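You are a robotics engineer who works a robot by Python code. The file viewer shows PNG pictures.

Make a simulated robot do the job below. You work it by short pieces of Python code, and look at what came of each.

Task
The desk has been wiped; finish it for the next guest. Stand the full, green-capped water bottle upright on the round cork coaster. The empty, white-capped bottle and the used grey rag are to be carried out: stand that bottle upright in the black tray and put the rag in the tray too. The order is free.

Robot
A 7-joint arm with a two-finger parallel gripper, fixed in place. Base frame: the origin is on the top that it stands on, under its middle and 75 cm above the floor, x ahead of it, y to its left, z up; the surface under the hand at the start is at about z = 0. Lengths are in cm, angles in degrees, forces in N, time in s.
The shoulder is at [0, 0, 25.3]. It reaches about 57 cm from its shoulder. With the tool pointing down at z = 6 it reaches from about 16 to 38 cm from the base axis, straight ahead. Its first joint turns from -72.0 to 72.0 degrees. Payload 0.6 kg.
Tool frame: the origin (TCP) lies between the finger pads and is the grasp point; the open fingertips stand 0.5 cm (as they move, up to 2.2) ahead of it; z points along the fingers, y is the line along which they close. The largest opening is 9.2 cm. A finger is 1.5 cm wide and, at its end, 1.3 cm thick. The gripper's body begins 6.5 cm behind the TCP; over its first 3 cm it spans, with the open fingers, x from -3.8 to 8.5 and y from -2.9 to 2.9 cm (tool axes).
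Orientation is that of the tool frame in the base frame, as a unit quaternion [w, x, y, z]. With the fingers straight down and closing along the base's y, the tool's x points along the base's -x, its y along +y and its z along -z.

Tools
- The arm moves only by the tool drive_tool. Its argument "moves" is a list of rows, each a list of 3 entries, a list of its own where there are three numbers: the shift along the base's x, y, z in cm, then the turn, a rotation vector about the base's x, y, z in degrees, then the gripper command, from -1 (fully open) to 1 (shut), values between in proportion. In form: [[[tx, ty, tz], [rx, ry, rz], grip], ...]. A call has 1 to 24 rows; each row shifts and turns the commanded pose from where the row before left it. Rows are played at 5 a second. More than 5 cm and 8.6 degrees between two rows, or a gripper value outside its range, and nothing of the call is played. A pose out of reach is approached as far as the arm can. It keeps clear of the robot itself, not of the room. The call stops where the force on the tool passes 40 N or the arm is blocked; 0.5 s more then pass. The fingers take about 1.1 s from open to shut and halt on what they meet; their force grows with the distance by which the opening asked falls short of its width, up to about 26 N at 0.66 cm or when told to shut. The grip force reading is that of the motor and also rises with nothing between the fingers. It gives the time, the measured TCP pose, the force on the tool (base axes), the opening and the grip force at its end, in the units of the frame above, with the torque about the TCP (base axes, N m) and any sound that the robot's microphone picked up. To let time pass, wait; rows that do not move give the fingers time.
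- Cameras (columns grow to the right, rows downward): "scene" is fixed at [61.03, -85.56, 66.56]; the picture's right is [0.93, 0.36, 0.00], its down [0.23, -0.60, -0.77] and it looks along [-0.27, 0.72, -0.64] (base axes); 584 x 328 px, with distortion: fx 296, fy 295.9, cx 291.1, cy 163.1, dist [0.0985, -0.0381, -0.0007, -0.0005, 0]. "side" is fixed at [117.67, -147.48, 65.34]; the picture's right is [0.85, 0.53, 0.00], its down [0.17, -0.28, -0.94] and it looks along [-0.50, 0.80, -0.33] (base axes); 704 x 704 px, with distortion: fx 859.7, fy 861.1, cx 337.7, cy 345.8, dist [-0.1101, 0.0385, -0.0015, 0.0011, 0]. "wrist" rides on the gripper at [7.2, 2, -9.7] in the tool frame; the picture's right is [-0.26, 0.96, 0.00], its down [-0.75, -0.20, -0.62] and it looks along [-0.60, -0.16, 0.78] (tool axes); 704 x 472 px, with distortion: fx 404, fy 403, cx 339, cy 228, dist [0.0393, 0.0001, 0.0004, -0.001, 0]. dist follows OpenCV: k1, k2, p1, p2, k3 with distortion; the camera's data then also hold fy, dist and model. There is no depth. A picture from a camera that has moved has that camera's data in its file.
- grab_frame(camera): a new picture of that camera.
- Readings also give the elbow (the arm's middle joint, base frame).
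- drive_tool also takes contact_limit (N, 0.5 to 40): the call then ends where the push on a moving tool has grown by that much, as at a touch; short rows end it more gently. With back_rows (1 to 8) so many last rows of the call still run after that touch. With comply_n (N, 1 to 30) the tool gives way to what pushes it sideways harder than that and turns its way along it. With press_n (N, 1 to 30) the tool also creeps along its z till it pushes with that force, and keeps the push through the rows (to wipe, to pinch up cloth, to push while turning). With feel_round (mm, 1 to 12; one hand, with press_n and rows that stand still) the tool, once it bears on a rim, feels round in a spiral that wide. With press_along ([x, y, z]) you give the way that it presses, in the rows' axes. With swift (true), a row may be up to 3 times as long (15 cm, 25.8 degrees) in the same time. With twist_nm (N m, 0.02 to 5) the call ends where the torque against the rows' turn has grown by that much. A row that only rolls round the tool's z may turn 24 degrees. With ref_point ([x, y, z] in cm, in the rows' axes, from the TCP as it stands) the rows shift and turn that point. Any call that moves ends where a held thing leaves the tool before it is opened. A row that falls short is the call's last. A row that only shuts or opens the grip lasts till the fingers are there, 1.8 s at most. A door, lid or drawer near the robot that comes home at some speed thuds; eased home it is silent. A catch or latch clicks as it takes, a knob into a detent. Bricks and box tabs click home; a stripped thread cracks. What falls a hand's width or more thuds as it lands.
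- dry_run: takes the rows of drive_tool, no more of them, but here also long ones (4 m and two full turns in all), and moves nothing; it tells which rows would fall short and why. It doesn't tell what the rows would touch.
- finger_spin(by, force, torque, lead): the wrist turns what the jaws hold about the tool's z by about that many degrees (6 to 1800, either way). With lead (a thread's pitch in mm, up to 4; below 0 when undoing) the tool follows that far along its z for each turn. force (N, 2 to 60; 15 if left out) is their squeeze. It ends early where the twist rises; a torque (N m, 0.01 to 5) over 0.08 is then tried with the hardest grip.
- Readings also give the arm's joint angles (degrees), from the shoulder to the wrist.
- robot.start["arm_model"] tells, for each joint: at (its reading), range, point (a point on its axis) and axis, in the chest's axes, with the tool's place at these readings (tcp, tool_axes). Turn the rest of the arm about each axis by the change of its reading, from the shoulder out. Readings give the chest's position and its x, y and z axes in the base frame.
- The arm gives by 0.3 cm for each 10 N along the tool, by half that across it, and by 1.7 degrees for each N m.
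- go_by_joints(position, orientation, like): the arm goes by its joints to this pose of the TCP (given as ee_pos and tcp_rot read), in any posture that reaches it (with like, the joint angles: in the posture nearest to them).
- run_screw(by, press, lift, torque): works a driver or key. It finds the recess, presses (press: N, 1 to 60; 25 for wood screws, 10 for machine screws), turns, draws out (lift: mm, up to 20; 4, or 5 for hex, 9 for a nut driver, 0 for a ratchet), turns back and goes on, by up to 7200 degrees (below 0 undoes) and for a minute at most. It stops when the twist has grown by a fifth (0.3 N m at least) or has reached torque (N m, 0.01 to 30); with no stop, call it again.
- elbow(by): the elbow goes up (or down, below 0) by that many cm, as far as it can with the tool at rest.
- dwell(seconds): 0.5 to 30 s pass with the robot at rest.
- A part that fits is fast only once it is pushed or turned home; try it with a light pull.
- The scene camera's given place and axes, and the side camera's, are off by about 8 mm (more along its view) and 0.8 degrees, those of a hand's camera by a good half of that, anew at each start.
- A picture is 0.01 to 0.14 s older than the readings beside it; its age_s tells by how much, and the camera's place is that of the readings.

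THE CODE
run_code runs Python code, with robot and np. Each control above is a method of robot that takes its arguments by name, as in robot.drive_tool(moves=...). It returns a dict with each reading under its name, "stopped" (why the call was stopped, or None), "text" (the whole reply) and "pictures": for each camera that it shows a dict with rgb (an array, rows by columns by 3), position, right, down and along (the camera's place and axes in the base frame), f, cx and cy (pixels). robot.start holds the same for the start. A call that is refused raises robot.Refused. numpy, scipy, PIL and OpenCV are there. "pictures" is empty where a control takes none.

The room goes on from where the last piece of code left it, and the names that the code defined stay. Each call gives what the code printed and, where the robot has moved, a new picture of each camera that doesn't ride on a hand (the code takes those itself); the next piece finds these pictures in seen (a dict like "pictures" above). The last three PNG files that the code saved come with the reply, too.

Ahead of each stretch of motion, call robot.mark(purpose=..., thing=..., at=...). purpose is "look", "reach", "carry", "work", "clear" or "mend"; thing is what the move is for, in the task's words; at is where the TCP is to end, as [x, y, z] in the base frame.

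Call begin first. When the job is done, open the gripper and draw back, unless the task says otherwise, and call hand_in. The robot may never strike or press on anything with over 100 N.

Request:
begin()

```text
The code runs in /workdir/runs/start0.
t: 0.0
ee_pos: [20.0, -3.59, 32.57]
tcp_rot: [0.001, -0.001, 1.0, 0.001]
wrist_force: [-0.4, -0.6, 0.5]
moment: [0.02, 0.0, 0.01]
gripper_width: 9.18
grip_force: 0.0
joint angles: [6.4, 0.4, -3.8, 76.0, 0.4, 103.6, -10.7]
elbow: [2.27, -0.33, 44.45]
chest position: [0.07, -0.02, 25.17]
chest axes: [[1.0, 0.0004, 0.0], [-0.0004, 1.0, 0.0], [0.0, 0.0, 1.0]]
at 0 s; pictures: scene, side
```

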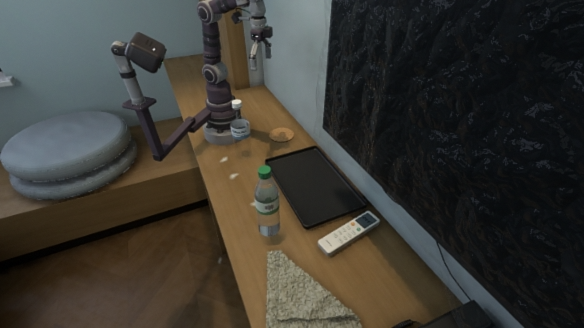

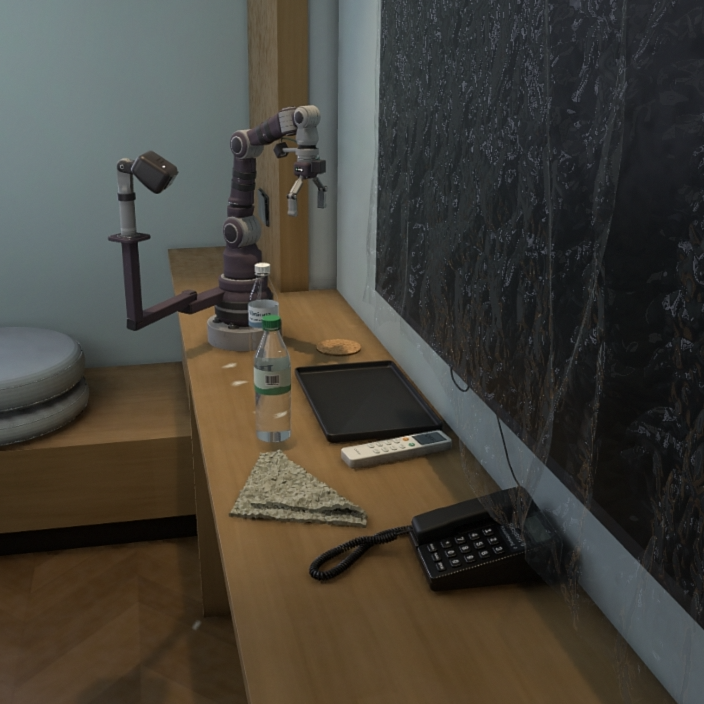

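```python
import cv2
from PIL import Image
print(robot.start.keys())
print(robot.start['arm_model'])
print(robot.start['text'])
P=robot.start['pictures']
for k,v in P.items():
    print(k,{a:b for a,b in v.items() if a!='rgb'})
w=robot.grab_frame(camera='wrist')
print(w.keys())
W0=w['pictures']['wrist']
print({a:b for a,b in W0.items() if a!='rgb'})
Image.fromarray(W0['rgb']).save('w.png')
def crop(p,box,s,name):
    im=Image.fromarray(p['rgb']).crop(box)
    im=im.resize((im.width*s,im.height*s),Image.BICUBIC); im.save(name)
crop(P['scene'],(180,80,400,328),4,'a.png')
crop(P['side'],(180,240,480,560),4,'b.png')
```

```text
dict_keys(['stopped', 'text', 't', 'ee_pos', 'tcp_rot', 'wrist_force', 'moment', 'gripper_width', 'grip_force', 'joint angles', 'elbow', 'chest position', 'chest axes', 'pictures', 'arm_model'])
{'at': [6.44, 0.39, -3.84, 75.98, 0.41, 103.59, -10.7], 'range': [[-69.0, 69.0], [-84.0, 118.0], [-147.0, 147.0], [2.0, 147.0], [-84.0, 84.0], [-115.0, 115.0], [-172.0, 172.0]], 'point': [[0.0, 0.0, -10.3], [0.0, 0.0, 0.0], [0.04, 0.0, 5.7], [2.35, -0.42, 18.99], [15.49, -2.8, 24.55], [19.99, -3.65, 25.66], [20.0, -3.64, 19.86]], 'axis': [[0.0, 0.0, -1.0], [0.1121, 0.9937, 0.0], [0.0068, -0.0008, 1.0], [0.1783, 0.984, -0.0005], [0.2319, -0.0425, -0.9718], [0.1852, 0.9827, 0.0012], [0.001, 0.0011, -1.0]], 'slides': [False, False, False, False, False, False, False], 'tcp': [20.01, -3.63, 7.26], 'tool_axes': [[-1.0, -0.0005, -0.001], [-0.0005, 1.0, 0.0011], [0.001, 0.0011, -1.0]]}
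t: 0.0
ee_pos: [20.0, -3.59, 32.57]
tcp_rot: [0.001, -0.001, 1.0, 0.001]
wrist_force: [-0.4, -0.6, 0.5]
moment: [0.02, 0.0, 0.01]
gripper_width: 9.18
grip_force: 0.0
joint angles: [6.4, 0.4, -3.8, 76.0, 0.4, 103.6, -10.7]
elbow: [2.27, -0.33, 44.45]
chest position: [0.07, -0.02, 25.17]
chest axes: [[1.0, 0.0004, 0.0], [-0.0004, 1.0, 0.0], [0.0, 0.0, 1.0]]
scene {'position': array([ 61.03, -85.56,  66.56]), 'right': array([0.9343, 0.3565, 0.    ]), 'down': array([ 0.2273, -0.5957, -0.7704]), 'along': array([-0.2746,  0.7198, -0.6375]), 'f': 296.0, 'cx': 291.1, 'cy': 163.1, 'fy': 295.9, 'dist': array([ 0.0985, -0.0381, -0.0007, -0.0005,  0.    ]), 'model': 'radial', 'age_s': 0.075}
wrist {'position': array([12.81, -1.63, 42.19]), 'right': array([0.26  , 0.9656, 0.0012]), 'down': array([ 0.7525, -0.2034,  0.6263]), 'along': array([ 0.6051, -0.162 , -0.7795]), 'f': 404.0, 'cx': 339.0, 'cy': 228.0, 'fy': 403.0, 'dist': array([ 0.0393,  0.0001,  0.0004, -0.001 ,  0.    ]), 'model': 'radial', 'age_s': 0.098}
side {'position': array([ 117.67, -147.48,   65.34]), 'right': array([0.8475, 0.5307, 0.    ]), 'down': array([ 0.1741, -0.2781, -0.9446]), 'along': array([-0.5013,  0.8006, -0.3281]), 'f': 859.7, 'cx': 337.7, 'cy': 345.8, 'fy': 861.1, 'dist': array([-0.1101,  0.0385, -0.0015,  0.0011,  0.    ]), 'model': 'radial', 'age_s': 0.102}
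dict_keys(['stopped', 'text', 'taken', 'pictures'])
{'position': array([12.81, -1.63, 42.19]), 'right': array([0.26  , 0.9656, 0.0012]), 'down': array([ 0.7525, -0.2034,  0.6263]), 'along': array([ 0.6051, -0.162 , -0.7795]), 'f': 404.0, 'cx': 339.0, 'cy': 228.0, 'fy': 403.0, 'dist': array([ 0.0393,  0.0001,  0.0004, -0.001 ,  0.    ]), 'model': 'radial', 'age_s': 0.098}
at 0 s; pictures: w.png, a.png, b.png
```

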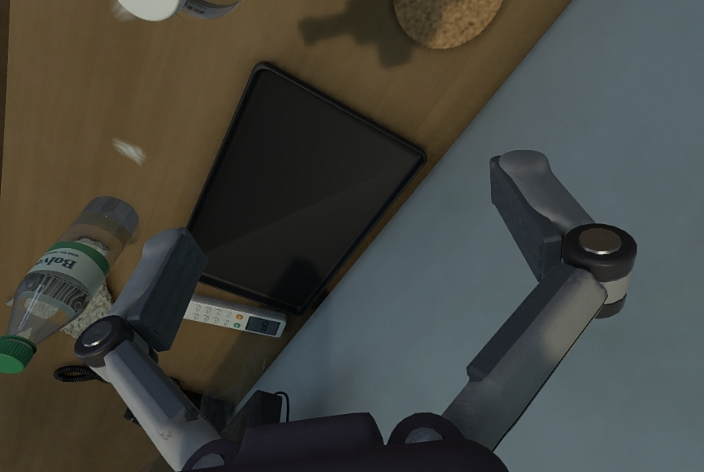

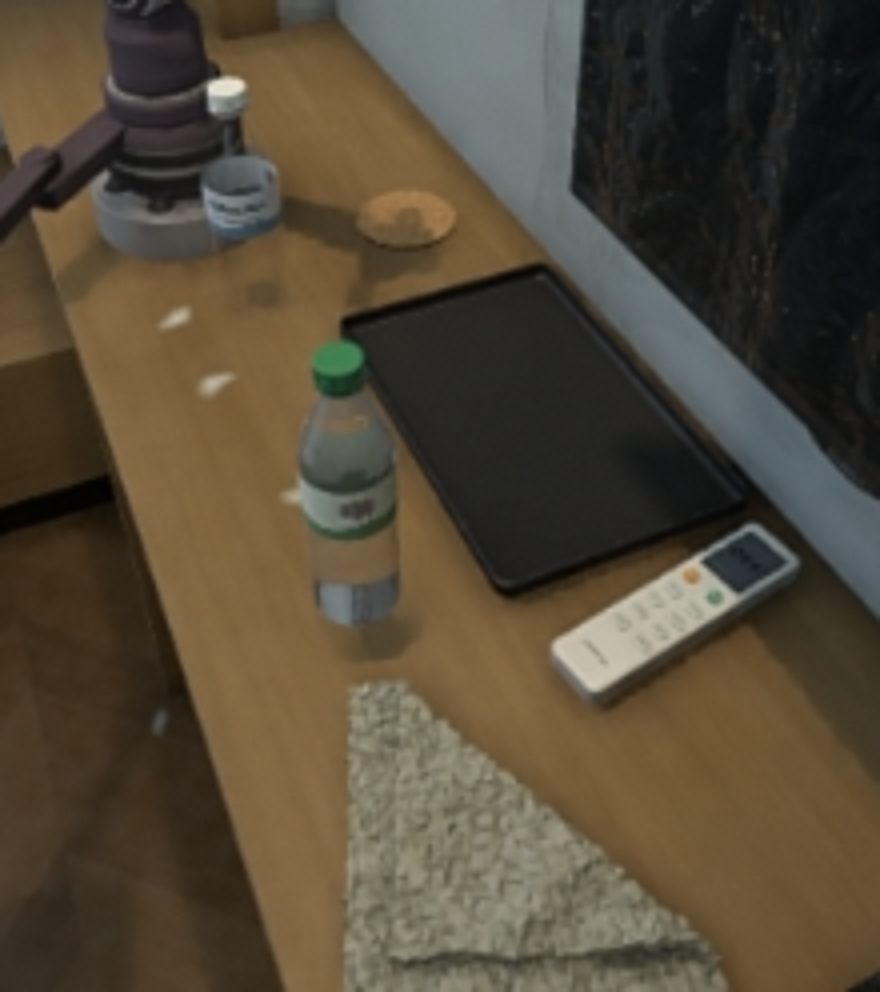

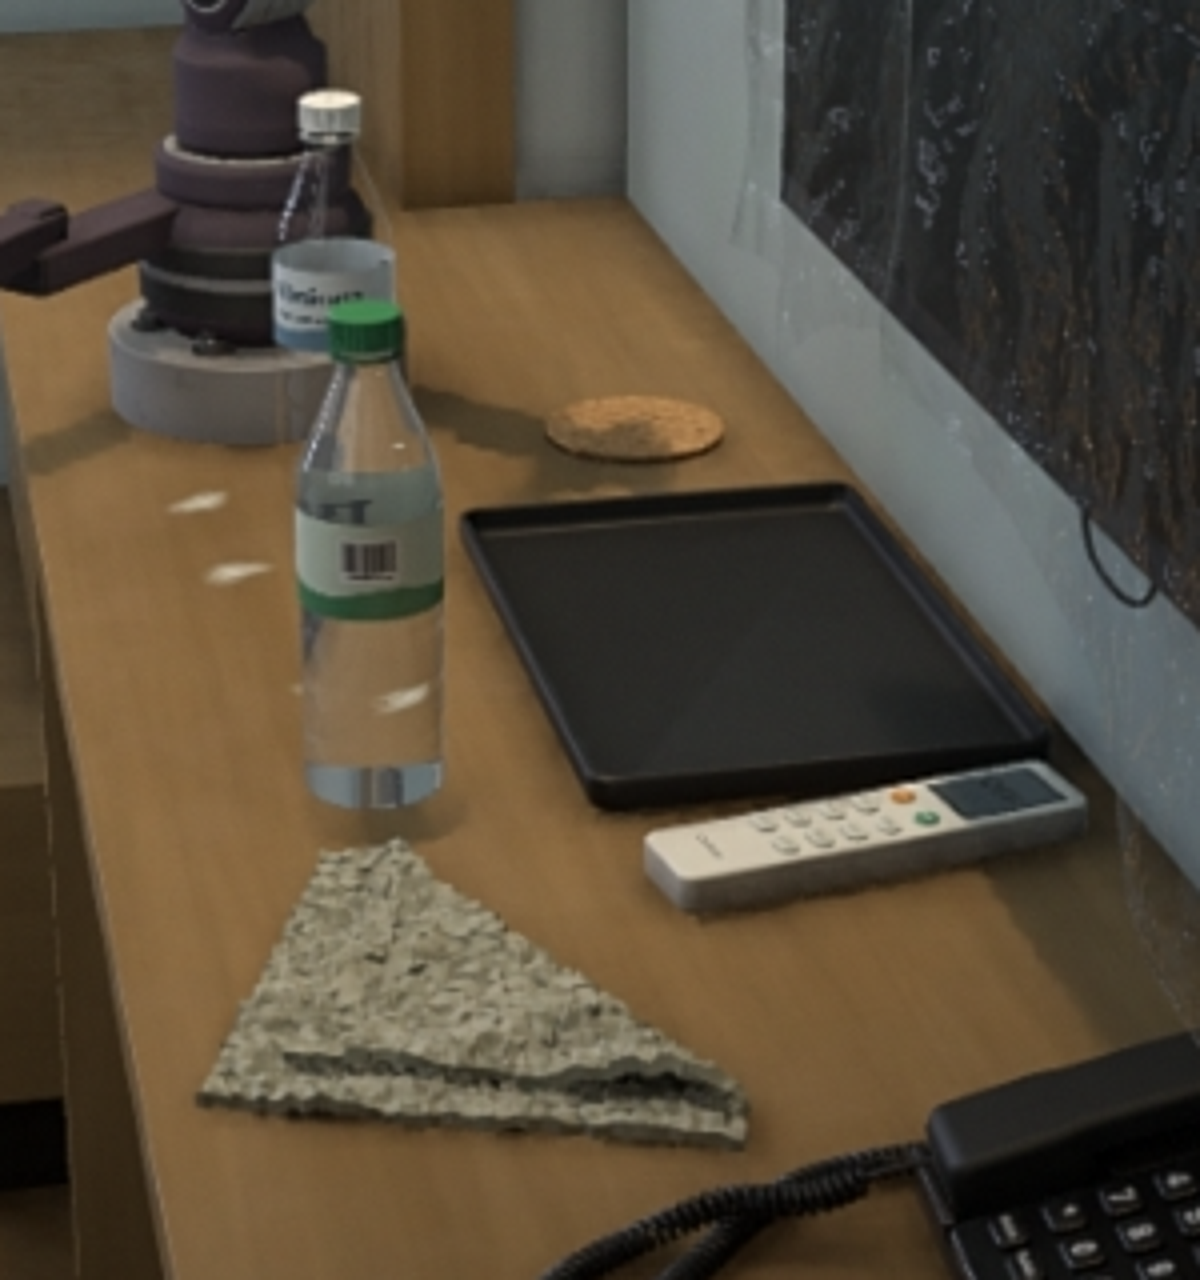

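```python
from scipy.spatial.transform import Rotation as R
def KD(p): return np.array([[p['f'],0,p['cx']],[0,p['fy'],p['cy']],[0,0,1.]]),np.array(p['dist'],float)
def ray(p,u,v):
    K,D=KD(p)
    x,y=cv2.undistortPoints(np.array([[[u,v]]],float),K,D)[0,0]
    d=x*np.array(p['right'])+y*np.array(p['down'])+np.array(p['along'])
    return np.array(p['position'],float),d/np.linalg.norm(d)
def onz(p,u,v,z=0):
    o,d=ray(p,u,v); return o+d*(z-o[2])/d[2]
def proj(p,X):
    X=np.atleast_2d(X).astype(float)-p['position']
    c=np.stack([X@p['right'],X@p['down'],X@p['along']],1)
    K,D=KD(p)
    return cv2.projectPoints(c,np.zeros(3),np.zeros(3),K,D)[0][:,0]
def tri(*obs):
    A=np.zeros((3,3));b=np.zeros(3);rs=[ray(*o) for o in obs]
    for o,d in rs:
        M=np.eye(3)-np.outer(d,d);A+=M;b+=M@o
    X=np.linalg.solve(A,b)
    return X,[np.linalg.norm(np.cross(X-o,d)) for o,d in rs]
np.set_printoptions(precision=2,suppress=True,linewidth=150)
S,D_,W=P['scene'],P['side'],W0
a=lambda u,v:(S,180+u/4-.5+.125,80+v/4-.5+.125)
b=lambda u,v:(D_,180+u/4-.5+.125,240+v/4-.5+.125)
print('green cap top',tri(a(338,356),b(366,312)), tri(a(338,356),b(366,312),(W,8,359)))
print('white cap top',tri(a(227,86),b(330,96)))
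print('coaster',tri(a(407,218),b(635,427)),onz(*a(407,218),0.4),onz(*b(635,427),0.4))
for n,(x,y,z) in dict(t1=((343,320),(462,512),(262,62)),t2=((548,265),(850,483),(428,157)),t3=((752,495),(1050,738),(303,316)),t4=((505,588),(597,785),None)).items():
    print(n,tri(a(*x),b(*y)), tri(a(*x),b(*y),(W,*z)) if z else None, onz(*a(*x),1.5),onz(*b(*y),1.5),onz(W,*z,1.5) if z else None)
print('rag')
for q in [(322,855),(400,843),(745,1095),(745,1145),(198,1102),(285,1055),(600,1080)]: print(q,onz(*b(*q),0.5))
for q in [(350,686),(403,683),(718,950),(390,960)]: print(q,onz(*a(*q),0.5))
print('wall')
for q in [(628,198),(1200,900)]: print(onz(*b(*q)))
for q in [(335,20),(880,620)]: print(onz(*a(*q)))
for q in [(572,0),(330,295)]: print(onz(W,*q))
print('edge')
for q in [(0,370),(165,1280)]: print(onz(*b(*q)))
print('remote')
for q in [(650,840),(690,885),(1085,795),(1040,762)]: print(onz(*b(*q),2))
print('green base',onz(*a(357,598)),onz(*b(375,785)))
print('white base?',onz(*a(255,290)))
```

```text
green cap top (array([ 38.05, -41.16,  24.06]), [np.float64(0.33455080042312957), np.float64(0.3345508004231248)]) (array([ 35.85, -37.7 ,  21.61]), [np.float64(0.9144011103822158), np.float64(1.2192366529186327), np.float64(0.5249724527549955)])
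white cap top (array([ 19.14, -18.54,  25.79]), [np.float64(0.5221914414940142), np.float64(0.5221914414940044)])
coaster (array([25.19, -0.47,  4.62]), [np.float64(0.5605524075459027), np.float64(0.5605524075458858)]) [22.49  4.63  0.4 ] [18.79 10.72  0.4 ]
t1 (array([ 26.53, -18.1 ,   5.83]), [np.float64(0.2342251161650967), np.float64(0.2342251161650935)]) (array([ 22.83, -12.16,   1.89]), [np.float64(1.4232546191201643), np.float64(1.3244547004983243), np.float64(0.4729340033884307)]) [ 23.93 -13.53   1.5 ] [19.95 -8.35  1.5 ] [ 22.57 -11.89   1.5 ]
t2 (array([39.82, -3.35,  5.08]), [np.float64(0.6215097839589492), np.float64(0.6215097839589572)]) (array([37.43,  2.11,  1.85]), [np.float64(1.3330053032139466), np.float64(1.339563214169083), np.float64(0.5268722302605803)]) [38.27  0.62  1.5 ] [35.17  6.41  1.5 ] [37.06  2.31  1.5 ]
t3 (array([ 60.9 , -23.4 ,   3.86]), [np.float64(0.3413882425540738), np.float64(0.3413882425540585)]) (array([ 60.16, -20.49,   1.71]), [np.float64(0.9761724561255528), np.float64(0.9835397013685525), np.float64(0.45763609486567436)]) [ 60.67 -21.45   1.5 ] [ 58.77 -18.06   1.5 ] [ 60.   -20.11   1.5 ]
t4 (array([ 47.17, -37.95,   4.16]), [np.float64(0.1656028848670963), np.float64(0.1656028848670935)]) None [ 46.47 -36.07   1.5 ] [ 44.16 -32.98   1.5 ] None
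rag
(322, 855) [ 36.9  -43.26   0.5 ]
(400, 843) [ 39.02 -40.56   0.5 ]
(745, 1095) [ 62.12 -50.93   0.5 ]
(745, 1145) [ 63.91 -53.99   0.5 ]
(198, 1102) [ 45.35 -62.15   0.5 ]
(285, 1055) [ 45.94 -57.65   0.5 ]
(600, 1080) [ 56.99 -52.85   0.5 ]
(350, 686) [ 39.45 -46.19   0.5 ]
(403, 683) [ 42.53 -44.79   0.5 ]
(718, 950) [ 64.26 -53.62   0.5 ]
(390, 960) [ 48.27 -60.35   0.5 ]
wall
[-8.58 53.57  0.  ]
[ 69.78 -26.52   0.  ]
[-3.44 43.54  0.  ]
[ 70.49 -28.26   0.  ]
[25.39 16.95  0.  ]
[ 58.04 -15.2    0.  ]
edge
[-20.19   0.07   0.  ]
[ 51.3 -71.4   0. ]
remote
[ 49.51 -37.23   2.  ]
[ 53.07 -39.89   2.  ]
[ 63.08 -23.65   2.  ]
[ 59.96 -21.61   2.  ]
green base [ 36.84 -39.39   0.  ] [ 34.06 -35.57   0.  ]
white base? [ 13.69 -10.75   0.  ]
at 0 s; pictures: none, as the robot has not moved
```

```python
def avg(cam,n=8):
    ps=[robot.grab_frame(camera=cam)['pictures'][cam] for _ in range(n)]
    p=dict(ps[0]); p['rgb']=np.mean([q['rgb'].astype(float) for q in ps],0).round().astype(np.uint8); return p
S=avg('scene',4);D_=avg('side',4);W=avg('wrist',4)
def crop(p,box,s,name,gam=0.7,pts=None,step=10):
    x0,y0,x1,y1=box
    im=(255*(p['rgb'][y0:y1,x0:x1]/255.)**gam).astype(np.uint8)
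    im=cv2.resize(im,None,fx=s,fy=s,interpolation=cv2.INTER_CUBIC)
    for x in range(-(-x0//step)*step,x1,step):
        X=int((x-x0+.5)*s);cv2.line(im,(X,0),(X,8),(255,255,0),1);cv2.putText(im,str(x),(X-12,20),0,.38,(255,255,0),1)
    for y in range(-(-y0//step)*step,y1,step):
        Y=int((y-y0+.5)*s);cv2.line(im,(0,Y),(8,Y),(255,255,0),1);cv2.putText(im,str(y),(10,Y+4),0,.38,(255,255,0),1)
    if pts is not None:
        for u,v in pts: cv2.circle(im,(int(round((u-x0+.5)*s)),int(round((v-y0+.5)*s))),2,(255,0,0),-1)
    Image.fromarray(im).save(name)
tcp=np.array([20,-3.59,32.57])
ring=lambda c,r,n=24:np.array([[c[0]+r*np.cos(t),c[1]+r*np.sin(t),c[2]] for t in np.linspace(0,2*np.pi,n,endpoint=False)])
pts=np.vstack([tcp+[0,4.6,-.5],tcp+[0,-4.6,-.5],[0,0,25.3],[2.27,-.33,44.45],[20,-3.6,50.9],[0,0,0],ring([0,0,0],7)])
crop(D_,(190,90,350,370),4,'a.png',pts=proj(D_,pts),step=20)
crop(S,(180,0,310,160),7,'b.png',pts=proj(S,pts))
crop(W,(0,0,704,472),2,'w.png',step=50)
```

```text
at 0 s; pictures: a.png, b.png, w.png
```

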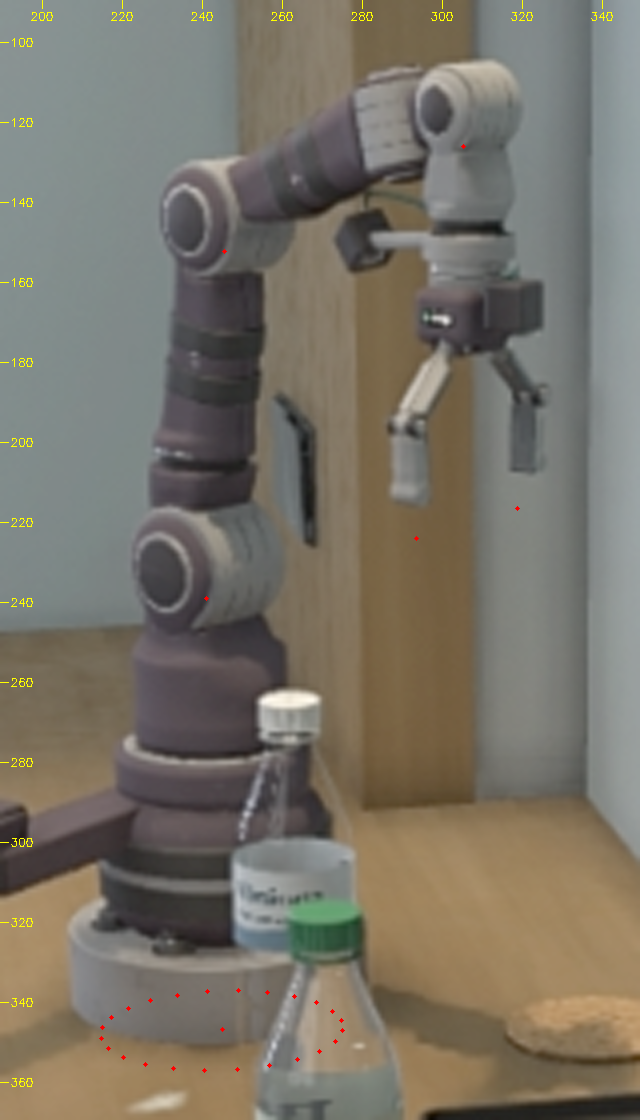

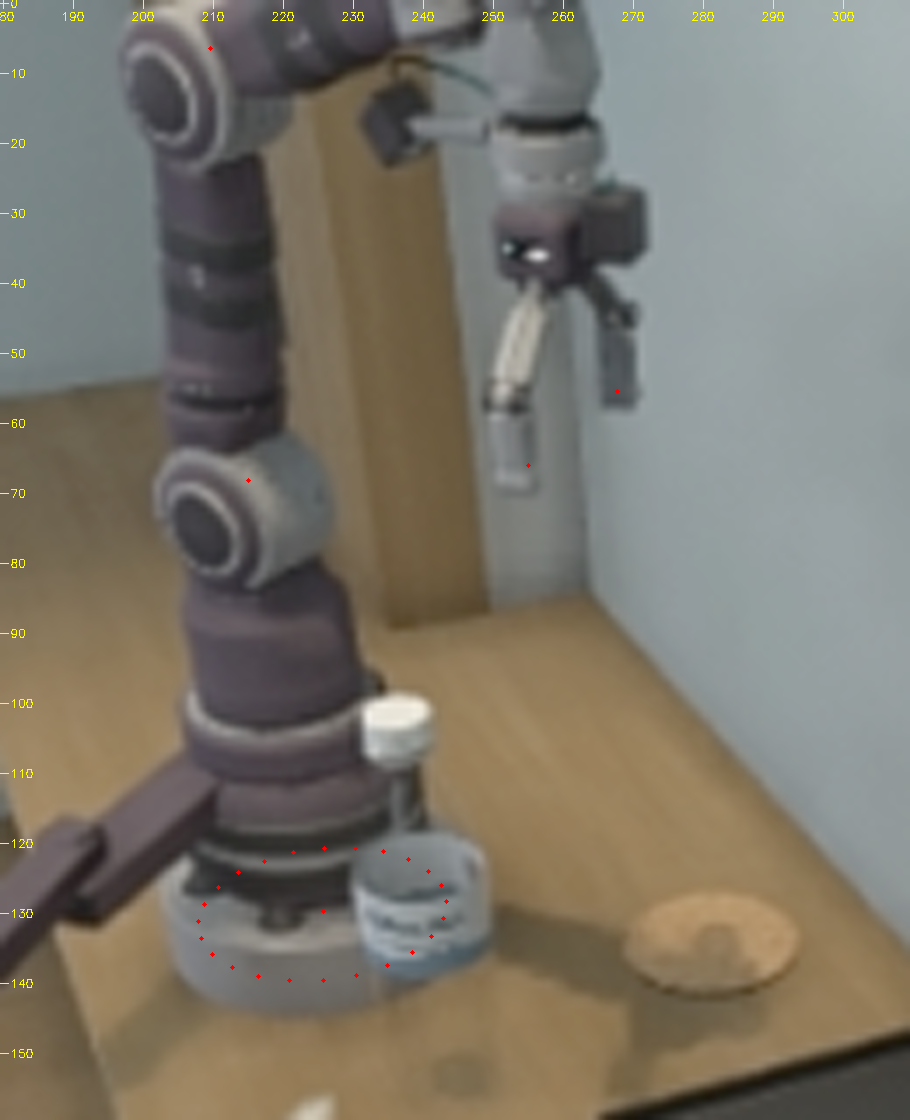

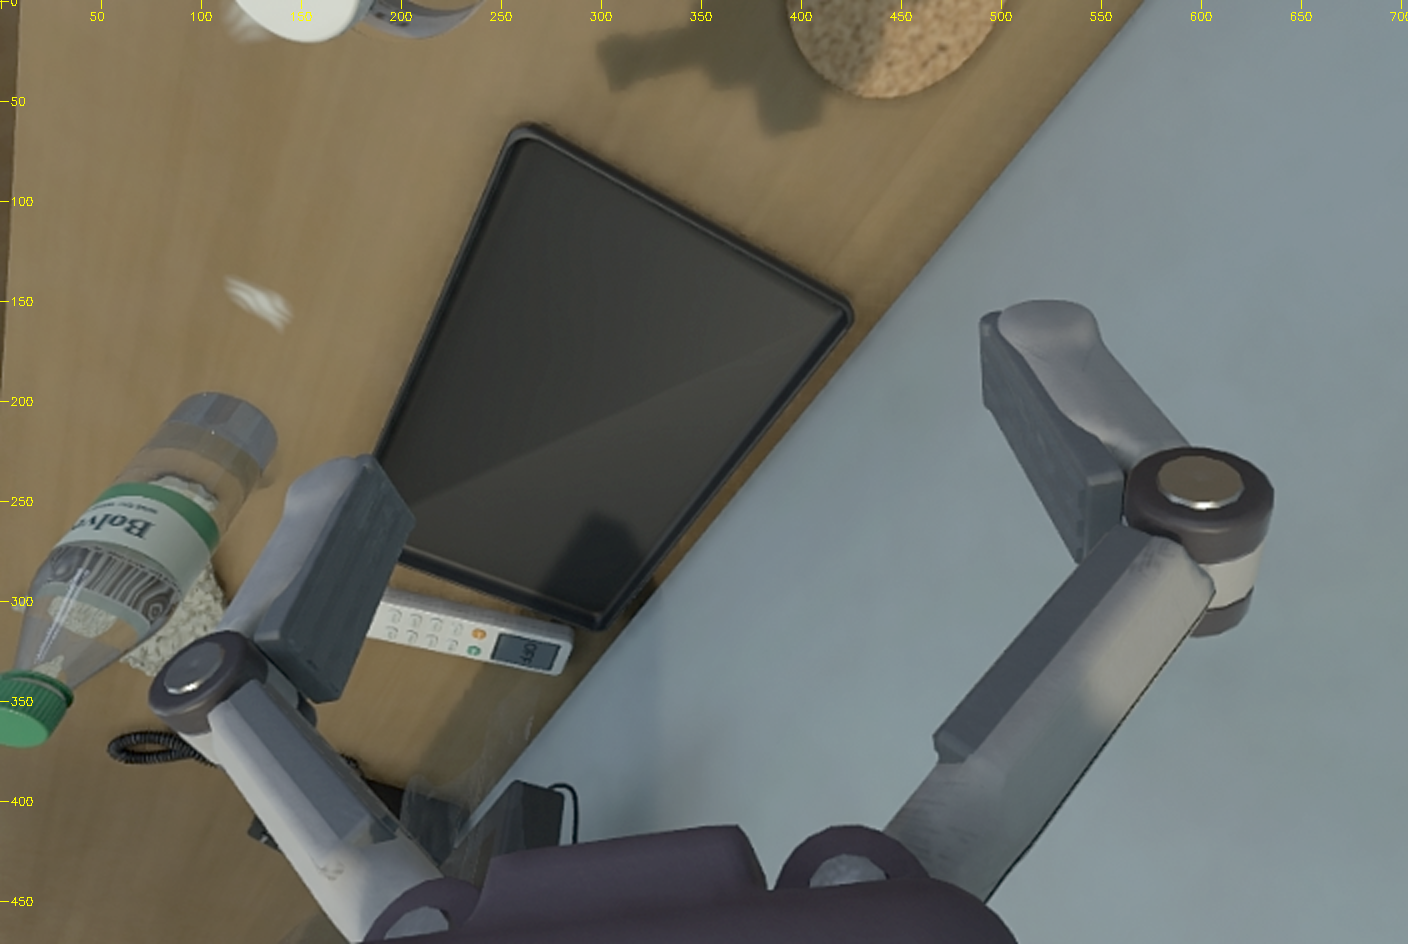

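```python
crop(D_,(210,300,470,540),5,'a.png',step=10)
crop(S,(210,120,390,328),6,'b.png')
crop(W,(0,180,320,400),4,'w.png',step=20)
print(proj(W,np.array([tcp+[0,4.59,-.5],tcp+[0,-4.59,-.5],tcp+[.75,4.59,-.5],tcp+[-.75,4.59,-.5],tcp+[.75,-4.59,-.5],tcp+[-.75,-4.59,-.5],tcp])))
```

```text
[[490.09 177.87]
 [202.55 240.34]
 [490.91 198.37]
 [489.23 155.7 ]
 [212.88 256.54]
 [191.46 222.98]
 [337.85 220.85]]
at 0 s; pictures: a.png, b.png, w.png
```

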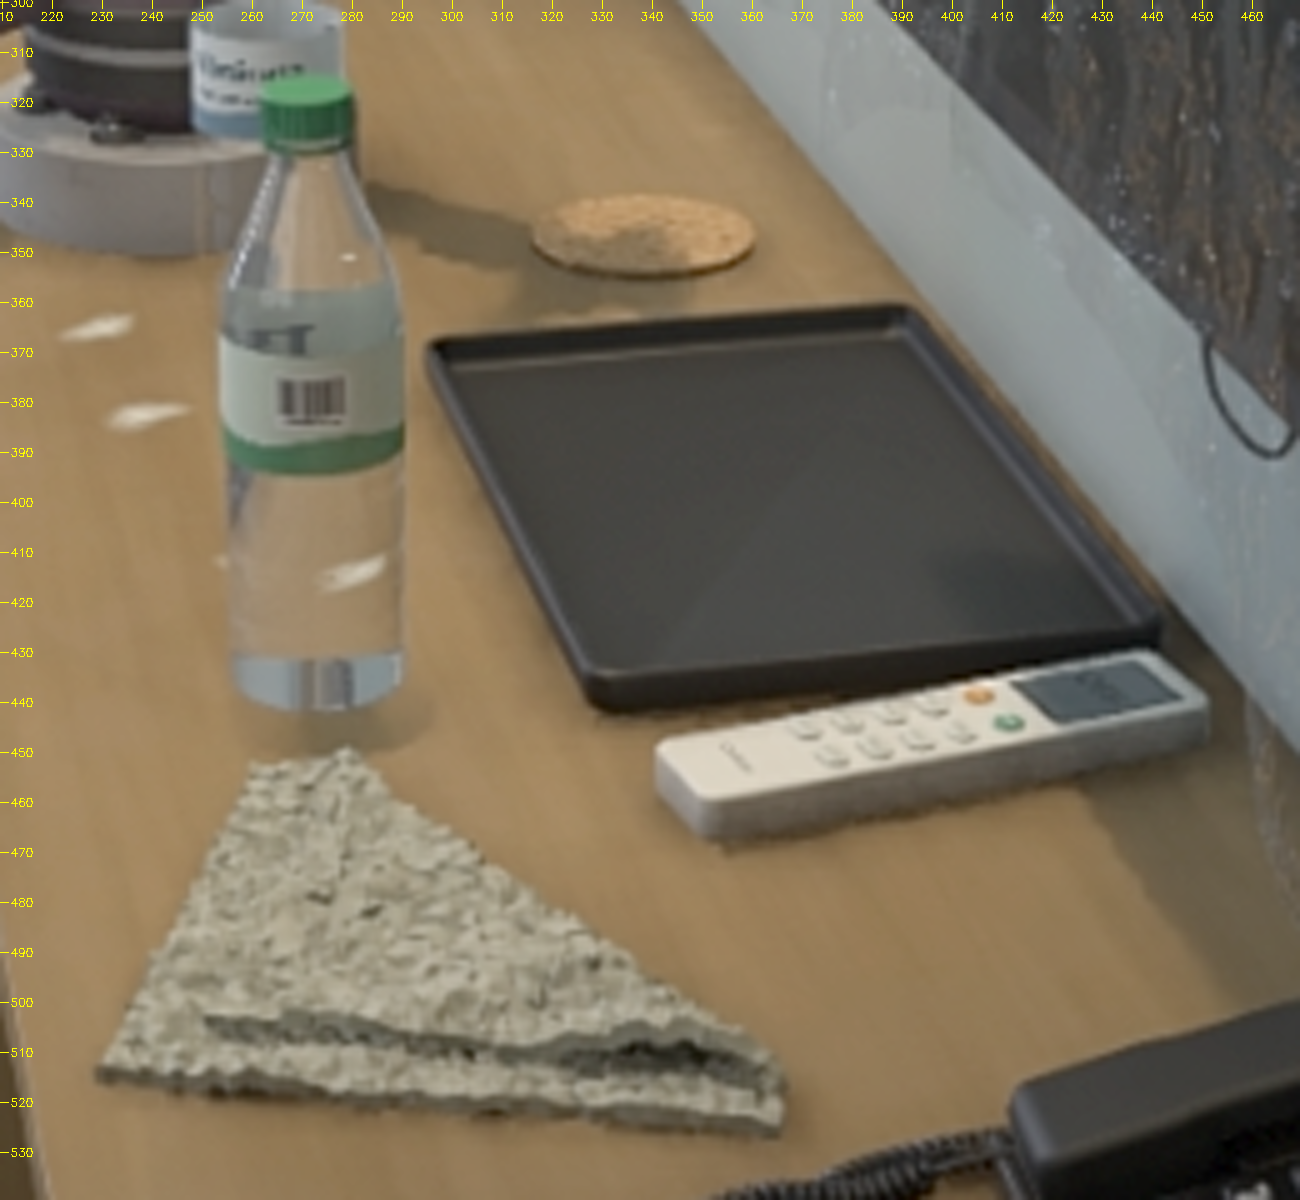

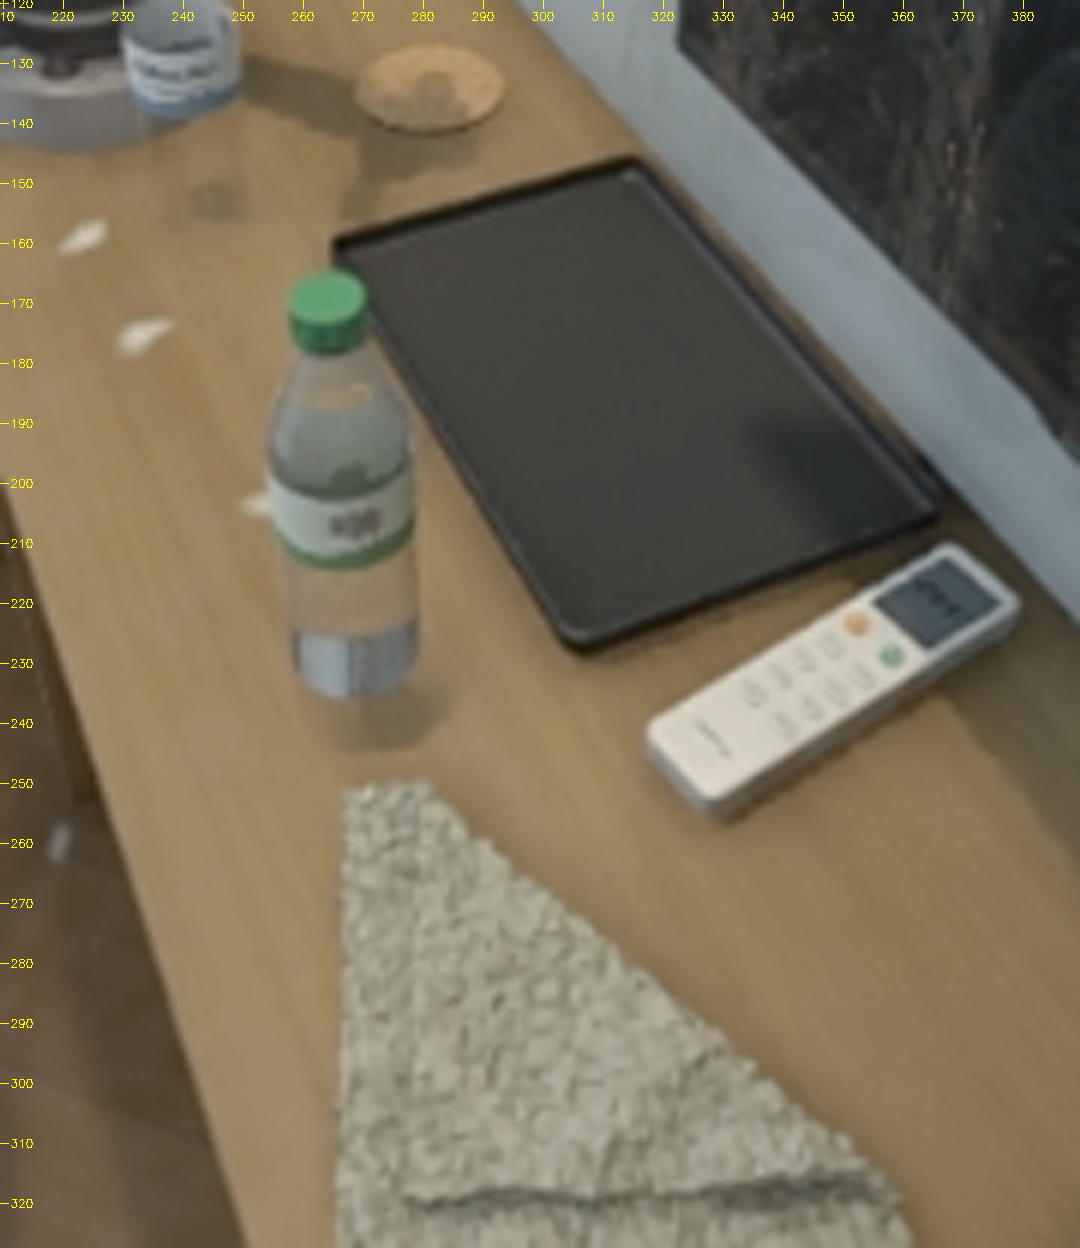

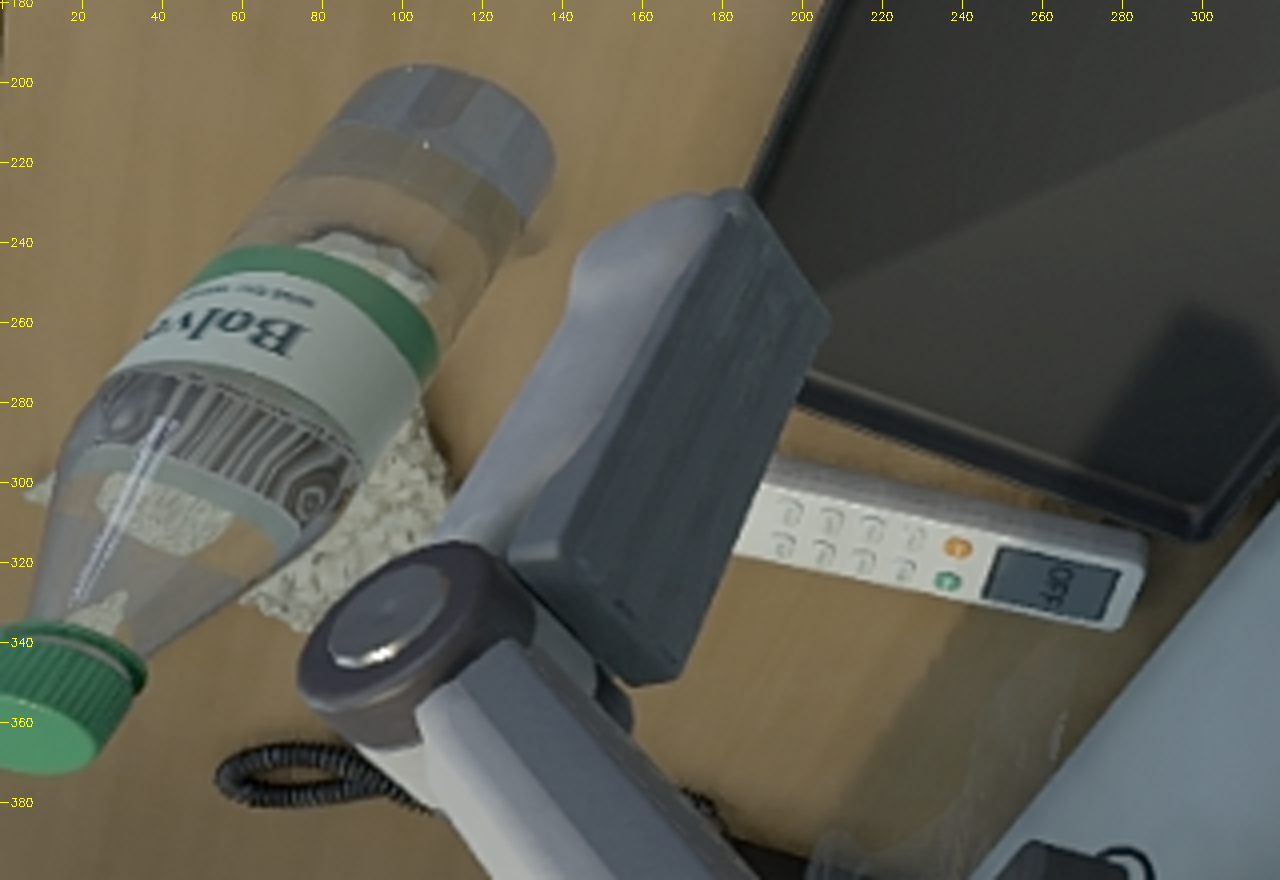

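```python
from scipy.optimize import least_squares
c=lambda x0,y0,s:(lambda X,Y:(x0+X/s-.5,y0+Y/s-.5))
d5=c(210,300,5);d4=c(190,90,4);s6=c(210,120,6);s7=c(180,0,7);w4=c(0,180,4);w2=c(0,0,2)
cams={'S':S,'D':D_,'W':W}
feat={
'orange':dict(D=d5(978,694),S=s6(856,623),W=w4(958,548)),
'gbtn':dict(D=d5(1009,721),S=s6(892,655),W=w4(947,581)),
'gcap':dict(D=d5(307,90),S=s6(327,295),W=w4(35,738)),
'wcap':dict(D=d4(289,698),S=s7(397,712)),
't1':dict(D=d5(432,344),S=s6(336,241),W=w2(522,127)),
't2':dict(D=d5(908,306),S=s6(634,158),W=w2(850,313)),
't3':dict(D=d5(1157,622),S=s6(941,505),W=w2(603,628)),
't4':dict(D=d5(595,675),S=s6(579,640)),
'coaster':dict(D=d5(643,234),S=s6(430,87)),
'sp1':dict(D=d5(98,327),S=s6(85,237)),
'sp2':dict(D=d5(146,416),S=s6(143,336)),
}
zk={'sp1':0,'sp2':0,'coaster':0.45}
known=[(tcp+[0,-5.24,-.5],dict(D=d4(410,499),S=s7(515,486)),1),(tcp+[0,5.24,-.5],dict(D=d4(527,469),S=s7(619,402)),1),
([0,0,25.3],dict(D=d4(208,568),S=s7(245,510)),1.3),([20,-3.65,50.9],dict(D=d4(468,105)),1.5),([2.27,-.33,44.45],dict(D=d4(226,215)),1.5),
(tcp+[0,0,-.5],dict(W=None),0)]
known=known[:-1]+[(tcp+[.75,4.66,-.5],dict(W=w2(985,403)),4),(tcp+[-.75,4.66,-.5],dict(W=w2(982,318)),4),(tcp+[.75,-4.66,-.5],dict(W=w2(414,517)),4),(tcp+[-.75,-4.66,-.5],dict(W=w2(368,455)),4)]
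def adj(p,x):
    q=dict(p);B=np.stack([p['right'],p['down'],p['along']],1)
    B2=B@R.from_rotvec(np.radians(x[3:])).as_matrix()
    q['position']=p['position']+B@x[:3];q['right'],q['down'],q['along']=B2.T;return q
names=list(feat)
def res(x):
    C={k:adj(cams[k],x[6*i:6*i+6]) for i,k in enumerate('SDW')};r=[]
    for i,k in enumerate('SDW'):
        s=.55 if k=='W' else 1
        r+=list(x[6*i:6*i+6]/(s*np.array([.5,.5,.9,.55,.55,.55])))
    for j,n in enumerate(names):
        X=x[18+3*j:21+3*j]
        for k,uv in feat[n].items(): r+=list((proj(C[k],X)[0]-uv)/(1.2 if n[0] in 'ts' else .5))
        if n in zk: r.append((X[2]-zk[n])/.15)
    tz=[x[18+3*names.index(n)+2] for n in ['t1','t2','t3','t4']]
    r+=list((np.array(tz)-np.mean(tz))/.1)
    for X,o,s in known:
        for k,uv in o.items(): r+=list((proj(C[k],np.array(X))[0]-uv)/s)
    return np.array(r)
x0=np.concatenate([np.zeros(18)]+[tri(*[(cams[k],*uv) for k,uv in feat[n].items()])[0] for n in names])
sol=least_squares(res,x0);x=sol.x
sd=np.sqrt(np.diag(np.linalg.inv(sol.jac.T@sol.jac)))
print(2*sol.cost,len(sol.fun),len(x));print(x[:18].reshape(3,6))
for j,n in enumerate(names): print(n,x[18+3*j:21+3*j],sd[18+3*j:21+3*j])
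CAL={k:x[6*i:6*i+6] for i,k in enumerate('SDW')}
Sc,Dc,Wc=[adj(cams[k],CAL[k]) for k in 'SDW']
print('rag')
for q in [(250,765),(350,750),(785,1080),(782,1125),(98,1068),(205,1018),(650,1025),(450,900)]: print(q,onz(Dc,*d5(*q),0.6))
for q in [(345,792),(428,783),(895,1190),(400,1190)]: print(q,onz(Sc,*s6(*q),0.6))
print('wall',onz(Wc,*w2(1143,0)),onz(Wc,*w2(520,750)),onz(Dc,*d5(690,0)),onz(Sc,*s6(515,0)))
print('coaster w',[onz(Wc,*w2(*q),.45) for q in [(788,0),(810,62),(880,97),(950,75),(998,15)]])
print('gbase',onz(Dc,*d5(319,683)),onz(Sc,*s6(355,650)))
print('wcap w',[onz(Wc,*w2(*q),x[18+9+2]) for q in [(234,0),(262,28),(310,41),(345,28),(358,0)]])
```

```text
19.565955168784587 105 51
[[ 0.3  -0.12  0.24  0.31 -0.28  0.6 ]
 [ 0.27  0.45  0.59 -0.43 -0.1  -0.1 ]
 [ 0.12 -0.15 -0.01 -0.3  -0.21  0.3 ]]
orange [ 57.52 -29.99   1.56] [0.23 0.25 0.2 ]
gbtn [ 59.35 -31.26   1.54] [0.24 0.25 0.21]
gcap [ 36.01 -37.83  21.33] [0.18 0.24 0.13]
wcap [ 13.97 -11.15  21.78] [0.54 0.74 0.31]
t1 [ 22.75 -12.09   1.19] [0.17 0.18 0.21]
t2 [37.17  1.94  1.2 ] [0.2  0.21 0.21]
t3 [ 59.84 -20.7    1.19] [0.28 0.28 0.21]
t4 [ 45.61 -35.13   1.22] [0.32 0.39 0.22]
coaster [21.73  5.78  0.43] [0.3  0.46 0.14]
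sp1 [  7.96 -15.6    0.01] [0.48 0.56 0.15]
sp2 [ 15.81 -22.31  -0.  ] [0.43 0.51 0.15]
rag
(250, 765) [ 38.83 -45.86   0.6 ]
(350, 750) [ 40.97 -43.17   0.6 ]
(785, 1080) [ 63.93 -53.69   0.6 ]
(782, 1125) [ 65.1  -55.85   0.6 ]
(98, 1068) [ 46.86 -63.8    0.6 ]
(205, 1018) [ 47.71 -59.84   0.6 ]
(650, 1025) [ 58.99 -53.11   0.6 ]
(450, 900) [ 49.68 -49.95   0.6 ]
(345, 792) [ 38.89 -45.71   0.6 ]
(428, 783) [ 42.06 -44.09   0.6 ]
(895, 1190) [ 63.65 -53.45   0.6 ]
(400, 1190) [ 47.38 -59.62   0.6 ]
wall [25.55 16.86  0.  ] [ 76.05 -34.43   0.  ] [ 3.63 39.23  0.  ] [22.97 18.95  0.  ]
coaster w [array([21.  ,  1.41,  0.45]), array([23.79,  1.95,  0.45]), array([26.25,  4.96,  0.45]), array([26.17,  8.26,  0.45]), array([24.21, 10.47,  0.45])]
gbase [ 36.3  -38.56   0.  ] [ 35.98 -38.29   0.  ]
wcap w [array([ 13.63, -11.76,  21.78]), array([ 14.26, -11.5 ,  21.78]), array([ 14.75, -10.62,  21.78]), array([14.71, -9.73, 21.78]), array([14.3 , -9.17, 21.78])]
at 0 s; pictures: none, as the robot has not moved
```

```python
X,e=tri((Dc,375.3,289.5),(Sc,322.8,127));print('TV corner',X,e,(42.3-X[0]-X[1])/2**.5)
print('cam mount',tri((Dc,155,172),(Sc,146,52)),tri((Dc,134,325),(Sc,158,157)))
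AM=robot.start['arm_model'];q0=np.array(AM['at']);PT=np.array(AM['point']);AX=np.array(AM['axis']);AX/=np.linalg.norm(AX,axis=1)[:,None];RG=np.array(AM['range']);CH=np.array([0,0,25.3])
def fk(q):
    Rm=np.eye(3);t=np.zeros(3);ps=[]
    for i in range(7):
        ps.append(Rm@PT[i]+t+CH)
        Ri=R.from_rotvec(AX[i]*np.radians(q[i]-q0[i])).as_matrix()
        t=t+Rm@(PT[i]-Ri@PT[i]);Rm=Rm@Ri
    return Rm@np.array(AM['tcp'])+t+CH,Rm@np.array(AM['tool_axes']).T,np.array(ps)
def ori(az,pitch,roll=0):
    # az: heading of the fingers, pitch: below level; roll 0: camera underneath / towards the robot
    return R.from_euler('z',az,degrees=True)*R.from_euler('y',90+pitch,degrees=True)*R.from_euler('z',roll,degrees=True)
def ik(p,Ro,qs=None,w=.002):
    qs=q0 if qs is None else np.array(qs)
    def f(q):
        a,B,_=fk(q);return np.r_[a-p,20*(R.from_matrix(B)*Ro.inv()).as_rotvec(),w*(q-qs)]
    s=least_squares(f,np.clip(qs,RG[:,0]+.1,RG[:,1]-.1),bounds=(RG[:,0],RG[:,1]));return s.x,np.linalg.norm(s.fun[:6])
def Q(r): q=r['tcp_rot'];return R.from_quat([q[1],q[2],q[3],q[0]])
cur=robot.start
def dry(poses,g=-1):
    p=np.array(cur['ee_pos']);Ro=Q(cur);rows=[]
    for a,B in poses:
        rows.append([list(map(float,np.array(a)-p)),list(map(float,np.degrees((B*Ro.inv()).as_rotvec()))),g]);p=np.array(a);Ro=B
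    return robot.dry_run(moves=rows)
r=dry([([40,-45,1.5],ori(-48,25))]);print(r)
G=np.array([36.0,-37.9]);C=np.array([21.8,6.0])
for z in (12,20):
  for p in (25,30,35):
    q,e=ik(np.r_[G,z],ori(-46.5,p),[46,60,0,50,0,10,0]);print(z,p,'pick',q.round(),round(e,2),fk(q)[2][3])
    for az in (45,60,75,90,105):
        q,e=ik(np.r_[C,z+.5],ori(az,p),[20,20,0,110,-50,-50,0]);print('   ',az,q.round(),round(e,2),fk(q)[2][3],fk(q)[2][5])
```

```text
TV corner [ 44.41 -17.76  22.64] [np.float64(0.04939552060612342), np.float64(0.049395520606126855)] 11.068033484286676
cam mount (array([  5.28, -31.44,  42.32]), [np.float64(0.12299864486195712), np.float64(0.12299864486196534)]) (array([  0.19, -34.65,  12.85]), [np.float64(0.06749274752287142), np.float64(0.06749274752285463)])
{'stopped': None, 'text': 'would fall short: row 1 (row 1: the arm is stretched; short by 10.1 cm and 14.0 degrees; no clear posture reaches the last pose from here)', 'would fall short': 'row 1 (row 1: the arm is stretched; short by 10.1 cm and 14.0 degrees; no clear posture reaches the last pose from here)', 'pictures': {}}
12 25 pick [ 46.  72.  -0.  53.   0. -10.   0.] 0.0 [ 12.95 -13.62  28.93]
    45 [  69.   54.   23.  147.  -46.   -0. -108.] 1.94 [  6.76 -15.15  34.85] [11.87 -7.36 19.4 ]
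    60 [  41.   46.   -7.  141.  -68.   12. -104.] 0.0 [ 11.27 -10.3   36.84] [13.46 -8.44 20.28]
    75 [ 33.  49. -12. 125. -75.  25. -95.] 0.0 [13.05 -9.05 35.98] [ 17.48 -10.11  20.28]
    90 [ 28.  56. -13. 105. -84.  36. -84.] 0.0 [14.81 -8.34 34.1 ] [ 21.79 -10.68  20.28]
    105 [ 33.  64.   4.  85. -84.  53. -72.] 0.0 [15.22 -9.78 31.54] [ 26.11 -10.11  20.28]
12 30 pick [46. 72. -0. 48.  0. -0.  0.] 0.0 [ 12.96 -13.63  28.86]
    45 [ 69.  47.  30. 147. -39.  -1. -97.] 2.16 [  6.48 -13.77  36.91] [12.8  -6.94 21.11]
    60 [ 38.  40.  -7. 143. -63.  11. -99.] 0.0 [10.74 -8.81 38.47] [13.83 -7.8  21.7 ]
    75 [ 31.  44. -12. 127. -70.  25. -93.] 0.0 [12.45 -7.94 37.47] [17.67 -9.39 21.7 ]
    90 [ 24.  51. -16. 109. -80.  35. -84.] 0.0 [14.48 -7.13 35.58] [21.79 -9.93 21.7 ]
    105 [ 27.  59.  -4.  89. -84.  49. -74.] 0.0 [15.41 -8.1  33.25] [25.92 -9.39 21.7 ]
12 35 pick [46. 74. -0. 39.  0. 11.  0.] 0.0 [ 13.03 -13.71  28.2 ]
    45 [ 69.  40.  37. 147. -32.  -1. -87.] 2.18 [  6.12 -12.15  38.77] [13.61 -6.17 22.84]
    60 [ 34.  34.  -7. 144. -59.  10. -94.] 0.0 [10.06 -7.24 39.88] [14.26 -7.05 23.05]
    75 [ 28.  38. -12. 129. -65.  24. -90.] 0.0 [11.75 -6.78 38.8 ] [17.89 -8.56 23.05]
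    90 [ 22.  46. -16. 112. -75.  35. -85.] 0.0 [13.83 -6.14 37.01] [21.79 -9.07 23.05]
    105 [ 20.  54. -12.  93. -84.  46. -76.] 0.0 [15.45 -6.27 34.69] [25.7  -8.56 23.05]
20 25 pick [46. 58. -0. 56.  0.  1.  0.] 0.0 [ 11.94 -12.55  33.44]
    45 [ 69.  13.  24. 147. -61.  15. -72.] 2.4 [ 3.13 -5.58 43.34] [12.67 -7.45 29.14]
    60 [ 40.  18. -10. 143. -73.  24. -80.] 0.0 [ 6.   -5.51 42.62] [13.46 -8.44 28.28]
    75 [ 35.  28. -10. 126. -82.  34. -74.] 0.0 [ 8.71 -6.63 41.  ] [ 17.48 -10.11  28.28]
    90 [ 41.  38.   6. 107. -84.  45. -65.] 0.0 [10.33 -8.8  38.79] [ 21.79 -10.68  28.27]
    105 [ 48.  54.  30.  87. -84.  64. -51.] 0.0 [ 11.98 -11.42  34.91] [ 26.11 -10.11  28.27]
20 30 pick [46. 60. -0. 48.  0. 12.  0.] 0.0 [ 12.1  -12.73  32.9 ]
    45 [ 58.   5.  15. 147. -61.  17. -64.] 1.93 [ 2.48 -2.87 44.06] [12.7  -6.4  30.65]
    60 [ 36.  13. -11. 142. -70.  25. -74.] 0.0 [ 4.94 -4.09 43.33] [13.83 -7.8  29.7 ]
    75 [ 33.  23. -11. 126. -78.  35. -71.] 0.0 [ 7.85 -5.51 41.86] [17.67 -9.39 29.7 ]
    90 [ 36.  34.   0. 107. -84.  45. -64.] 0.0 [10.12 -7.31 39.81] [21.8  -9.93 29.7 ]
    105 [ 44.  48.  25.  88. -84.  63. -53.] 0.0 [ 11.8  -10.14  36.45] [25.92 -9.39 29.7 ]
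20 35 pick [46. 64. -0. 36.  0. 25.  0.] 0.0 [ 12.46 -13.11  31.55]
    45 [  8.  -2. -31. 147. -56.  18. -58.] 1.33 [ 1.07 -1.32 44.36] [12.64 -5.28 31.84]
    60 [ 32.   8. -10. 141. -65.  26. -68.] 0.0 [ 3.86 -2.91 43.82] [14.26 -7.05 31.05]
    75 [ 30.  19. -10. 125. -74.  36. -68.] 0.0 [ 6.95 -4.47 42.56] [17.89 -8.56 31.05]
    90 [ 29.  30.  -7. 108. -84.  45. -62.] 0.0 [ 9.86 -5.77 40.65] [21.8  -9.07 31.05]
    105 [ 40.  43.  19.  90. -84.  61. -54.] 0.0 [11.56 -8.72 37.81] [25.69 -8.56 31.05]
at 0 s; pictures: scene, side
```

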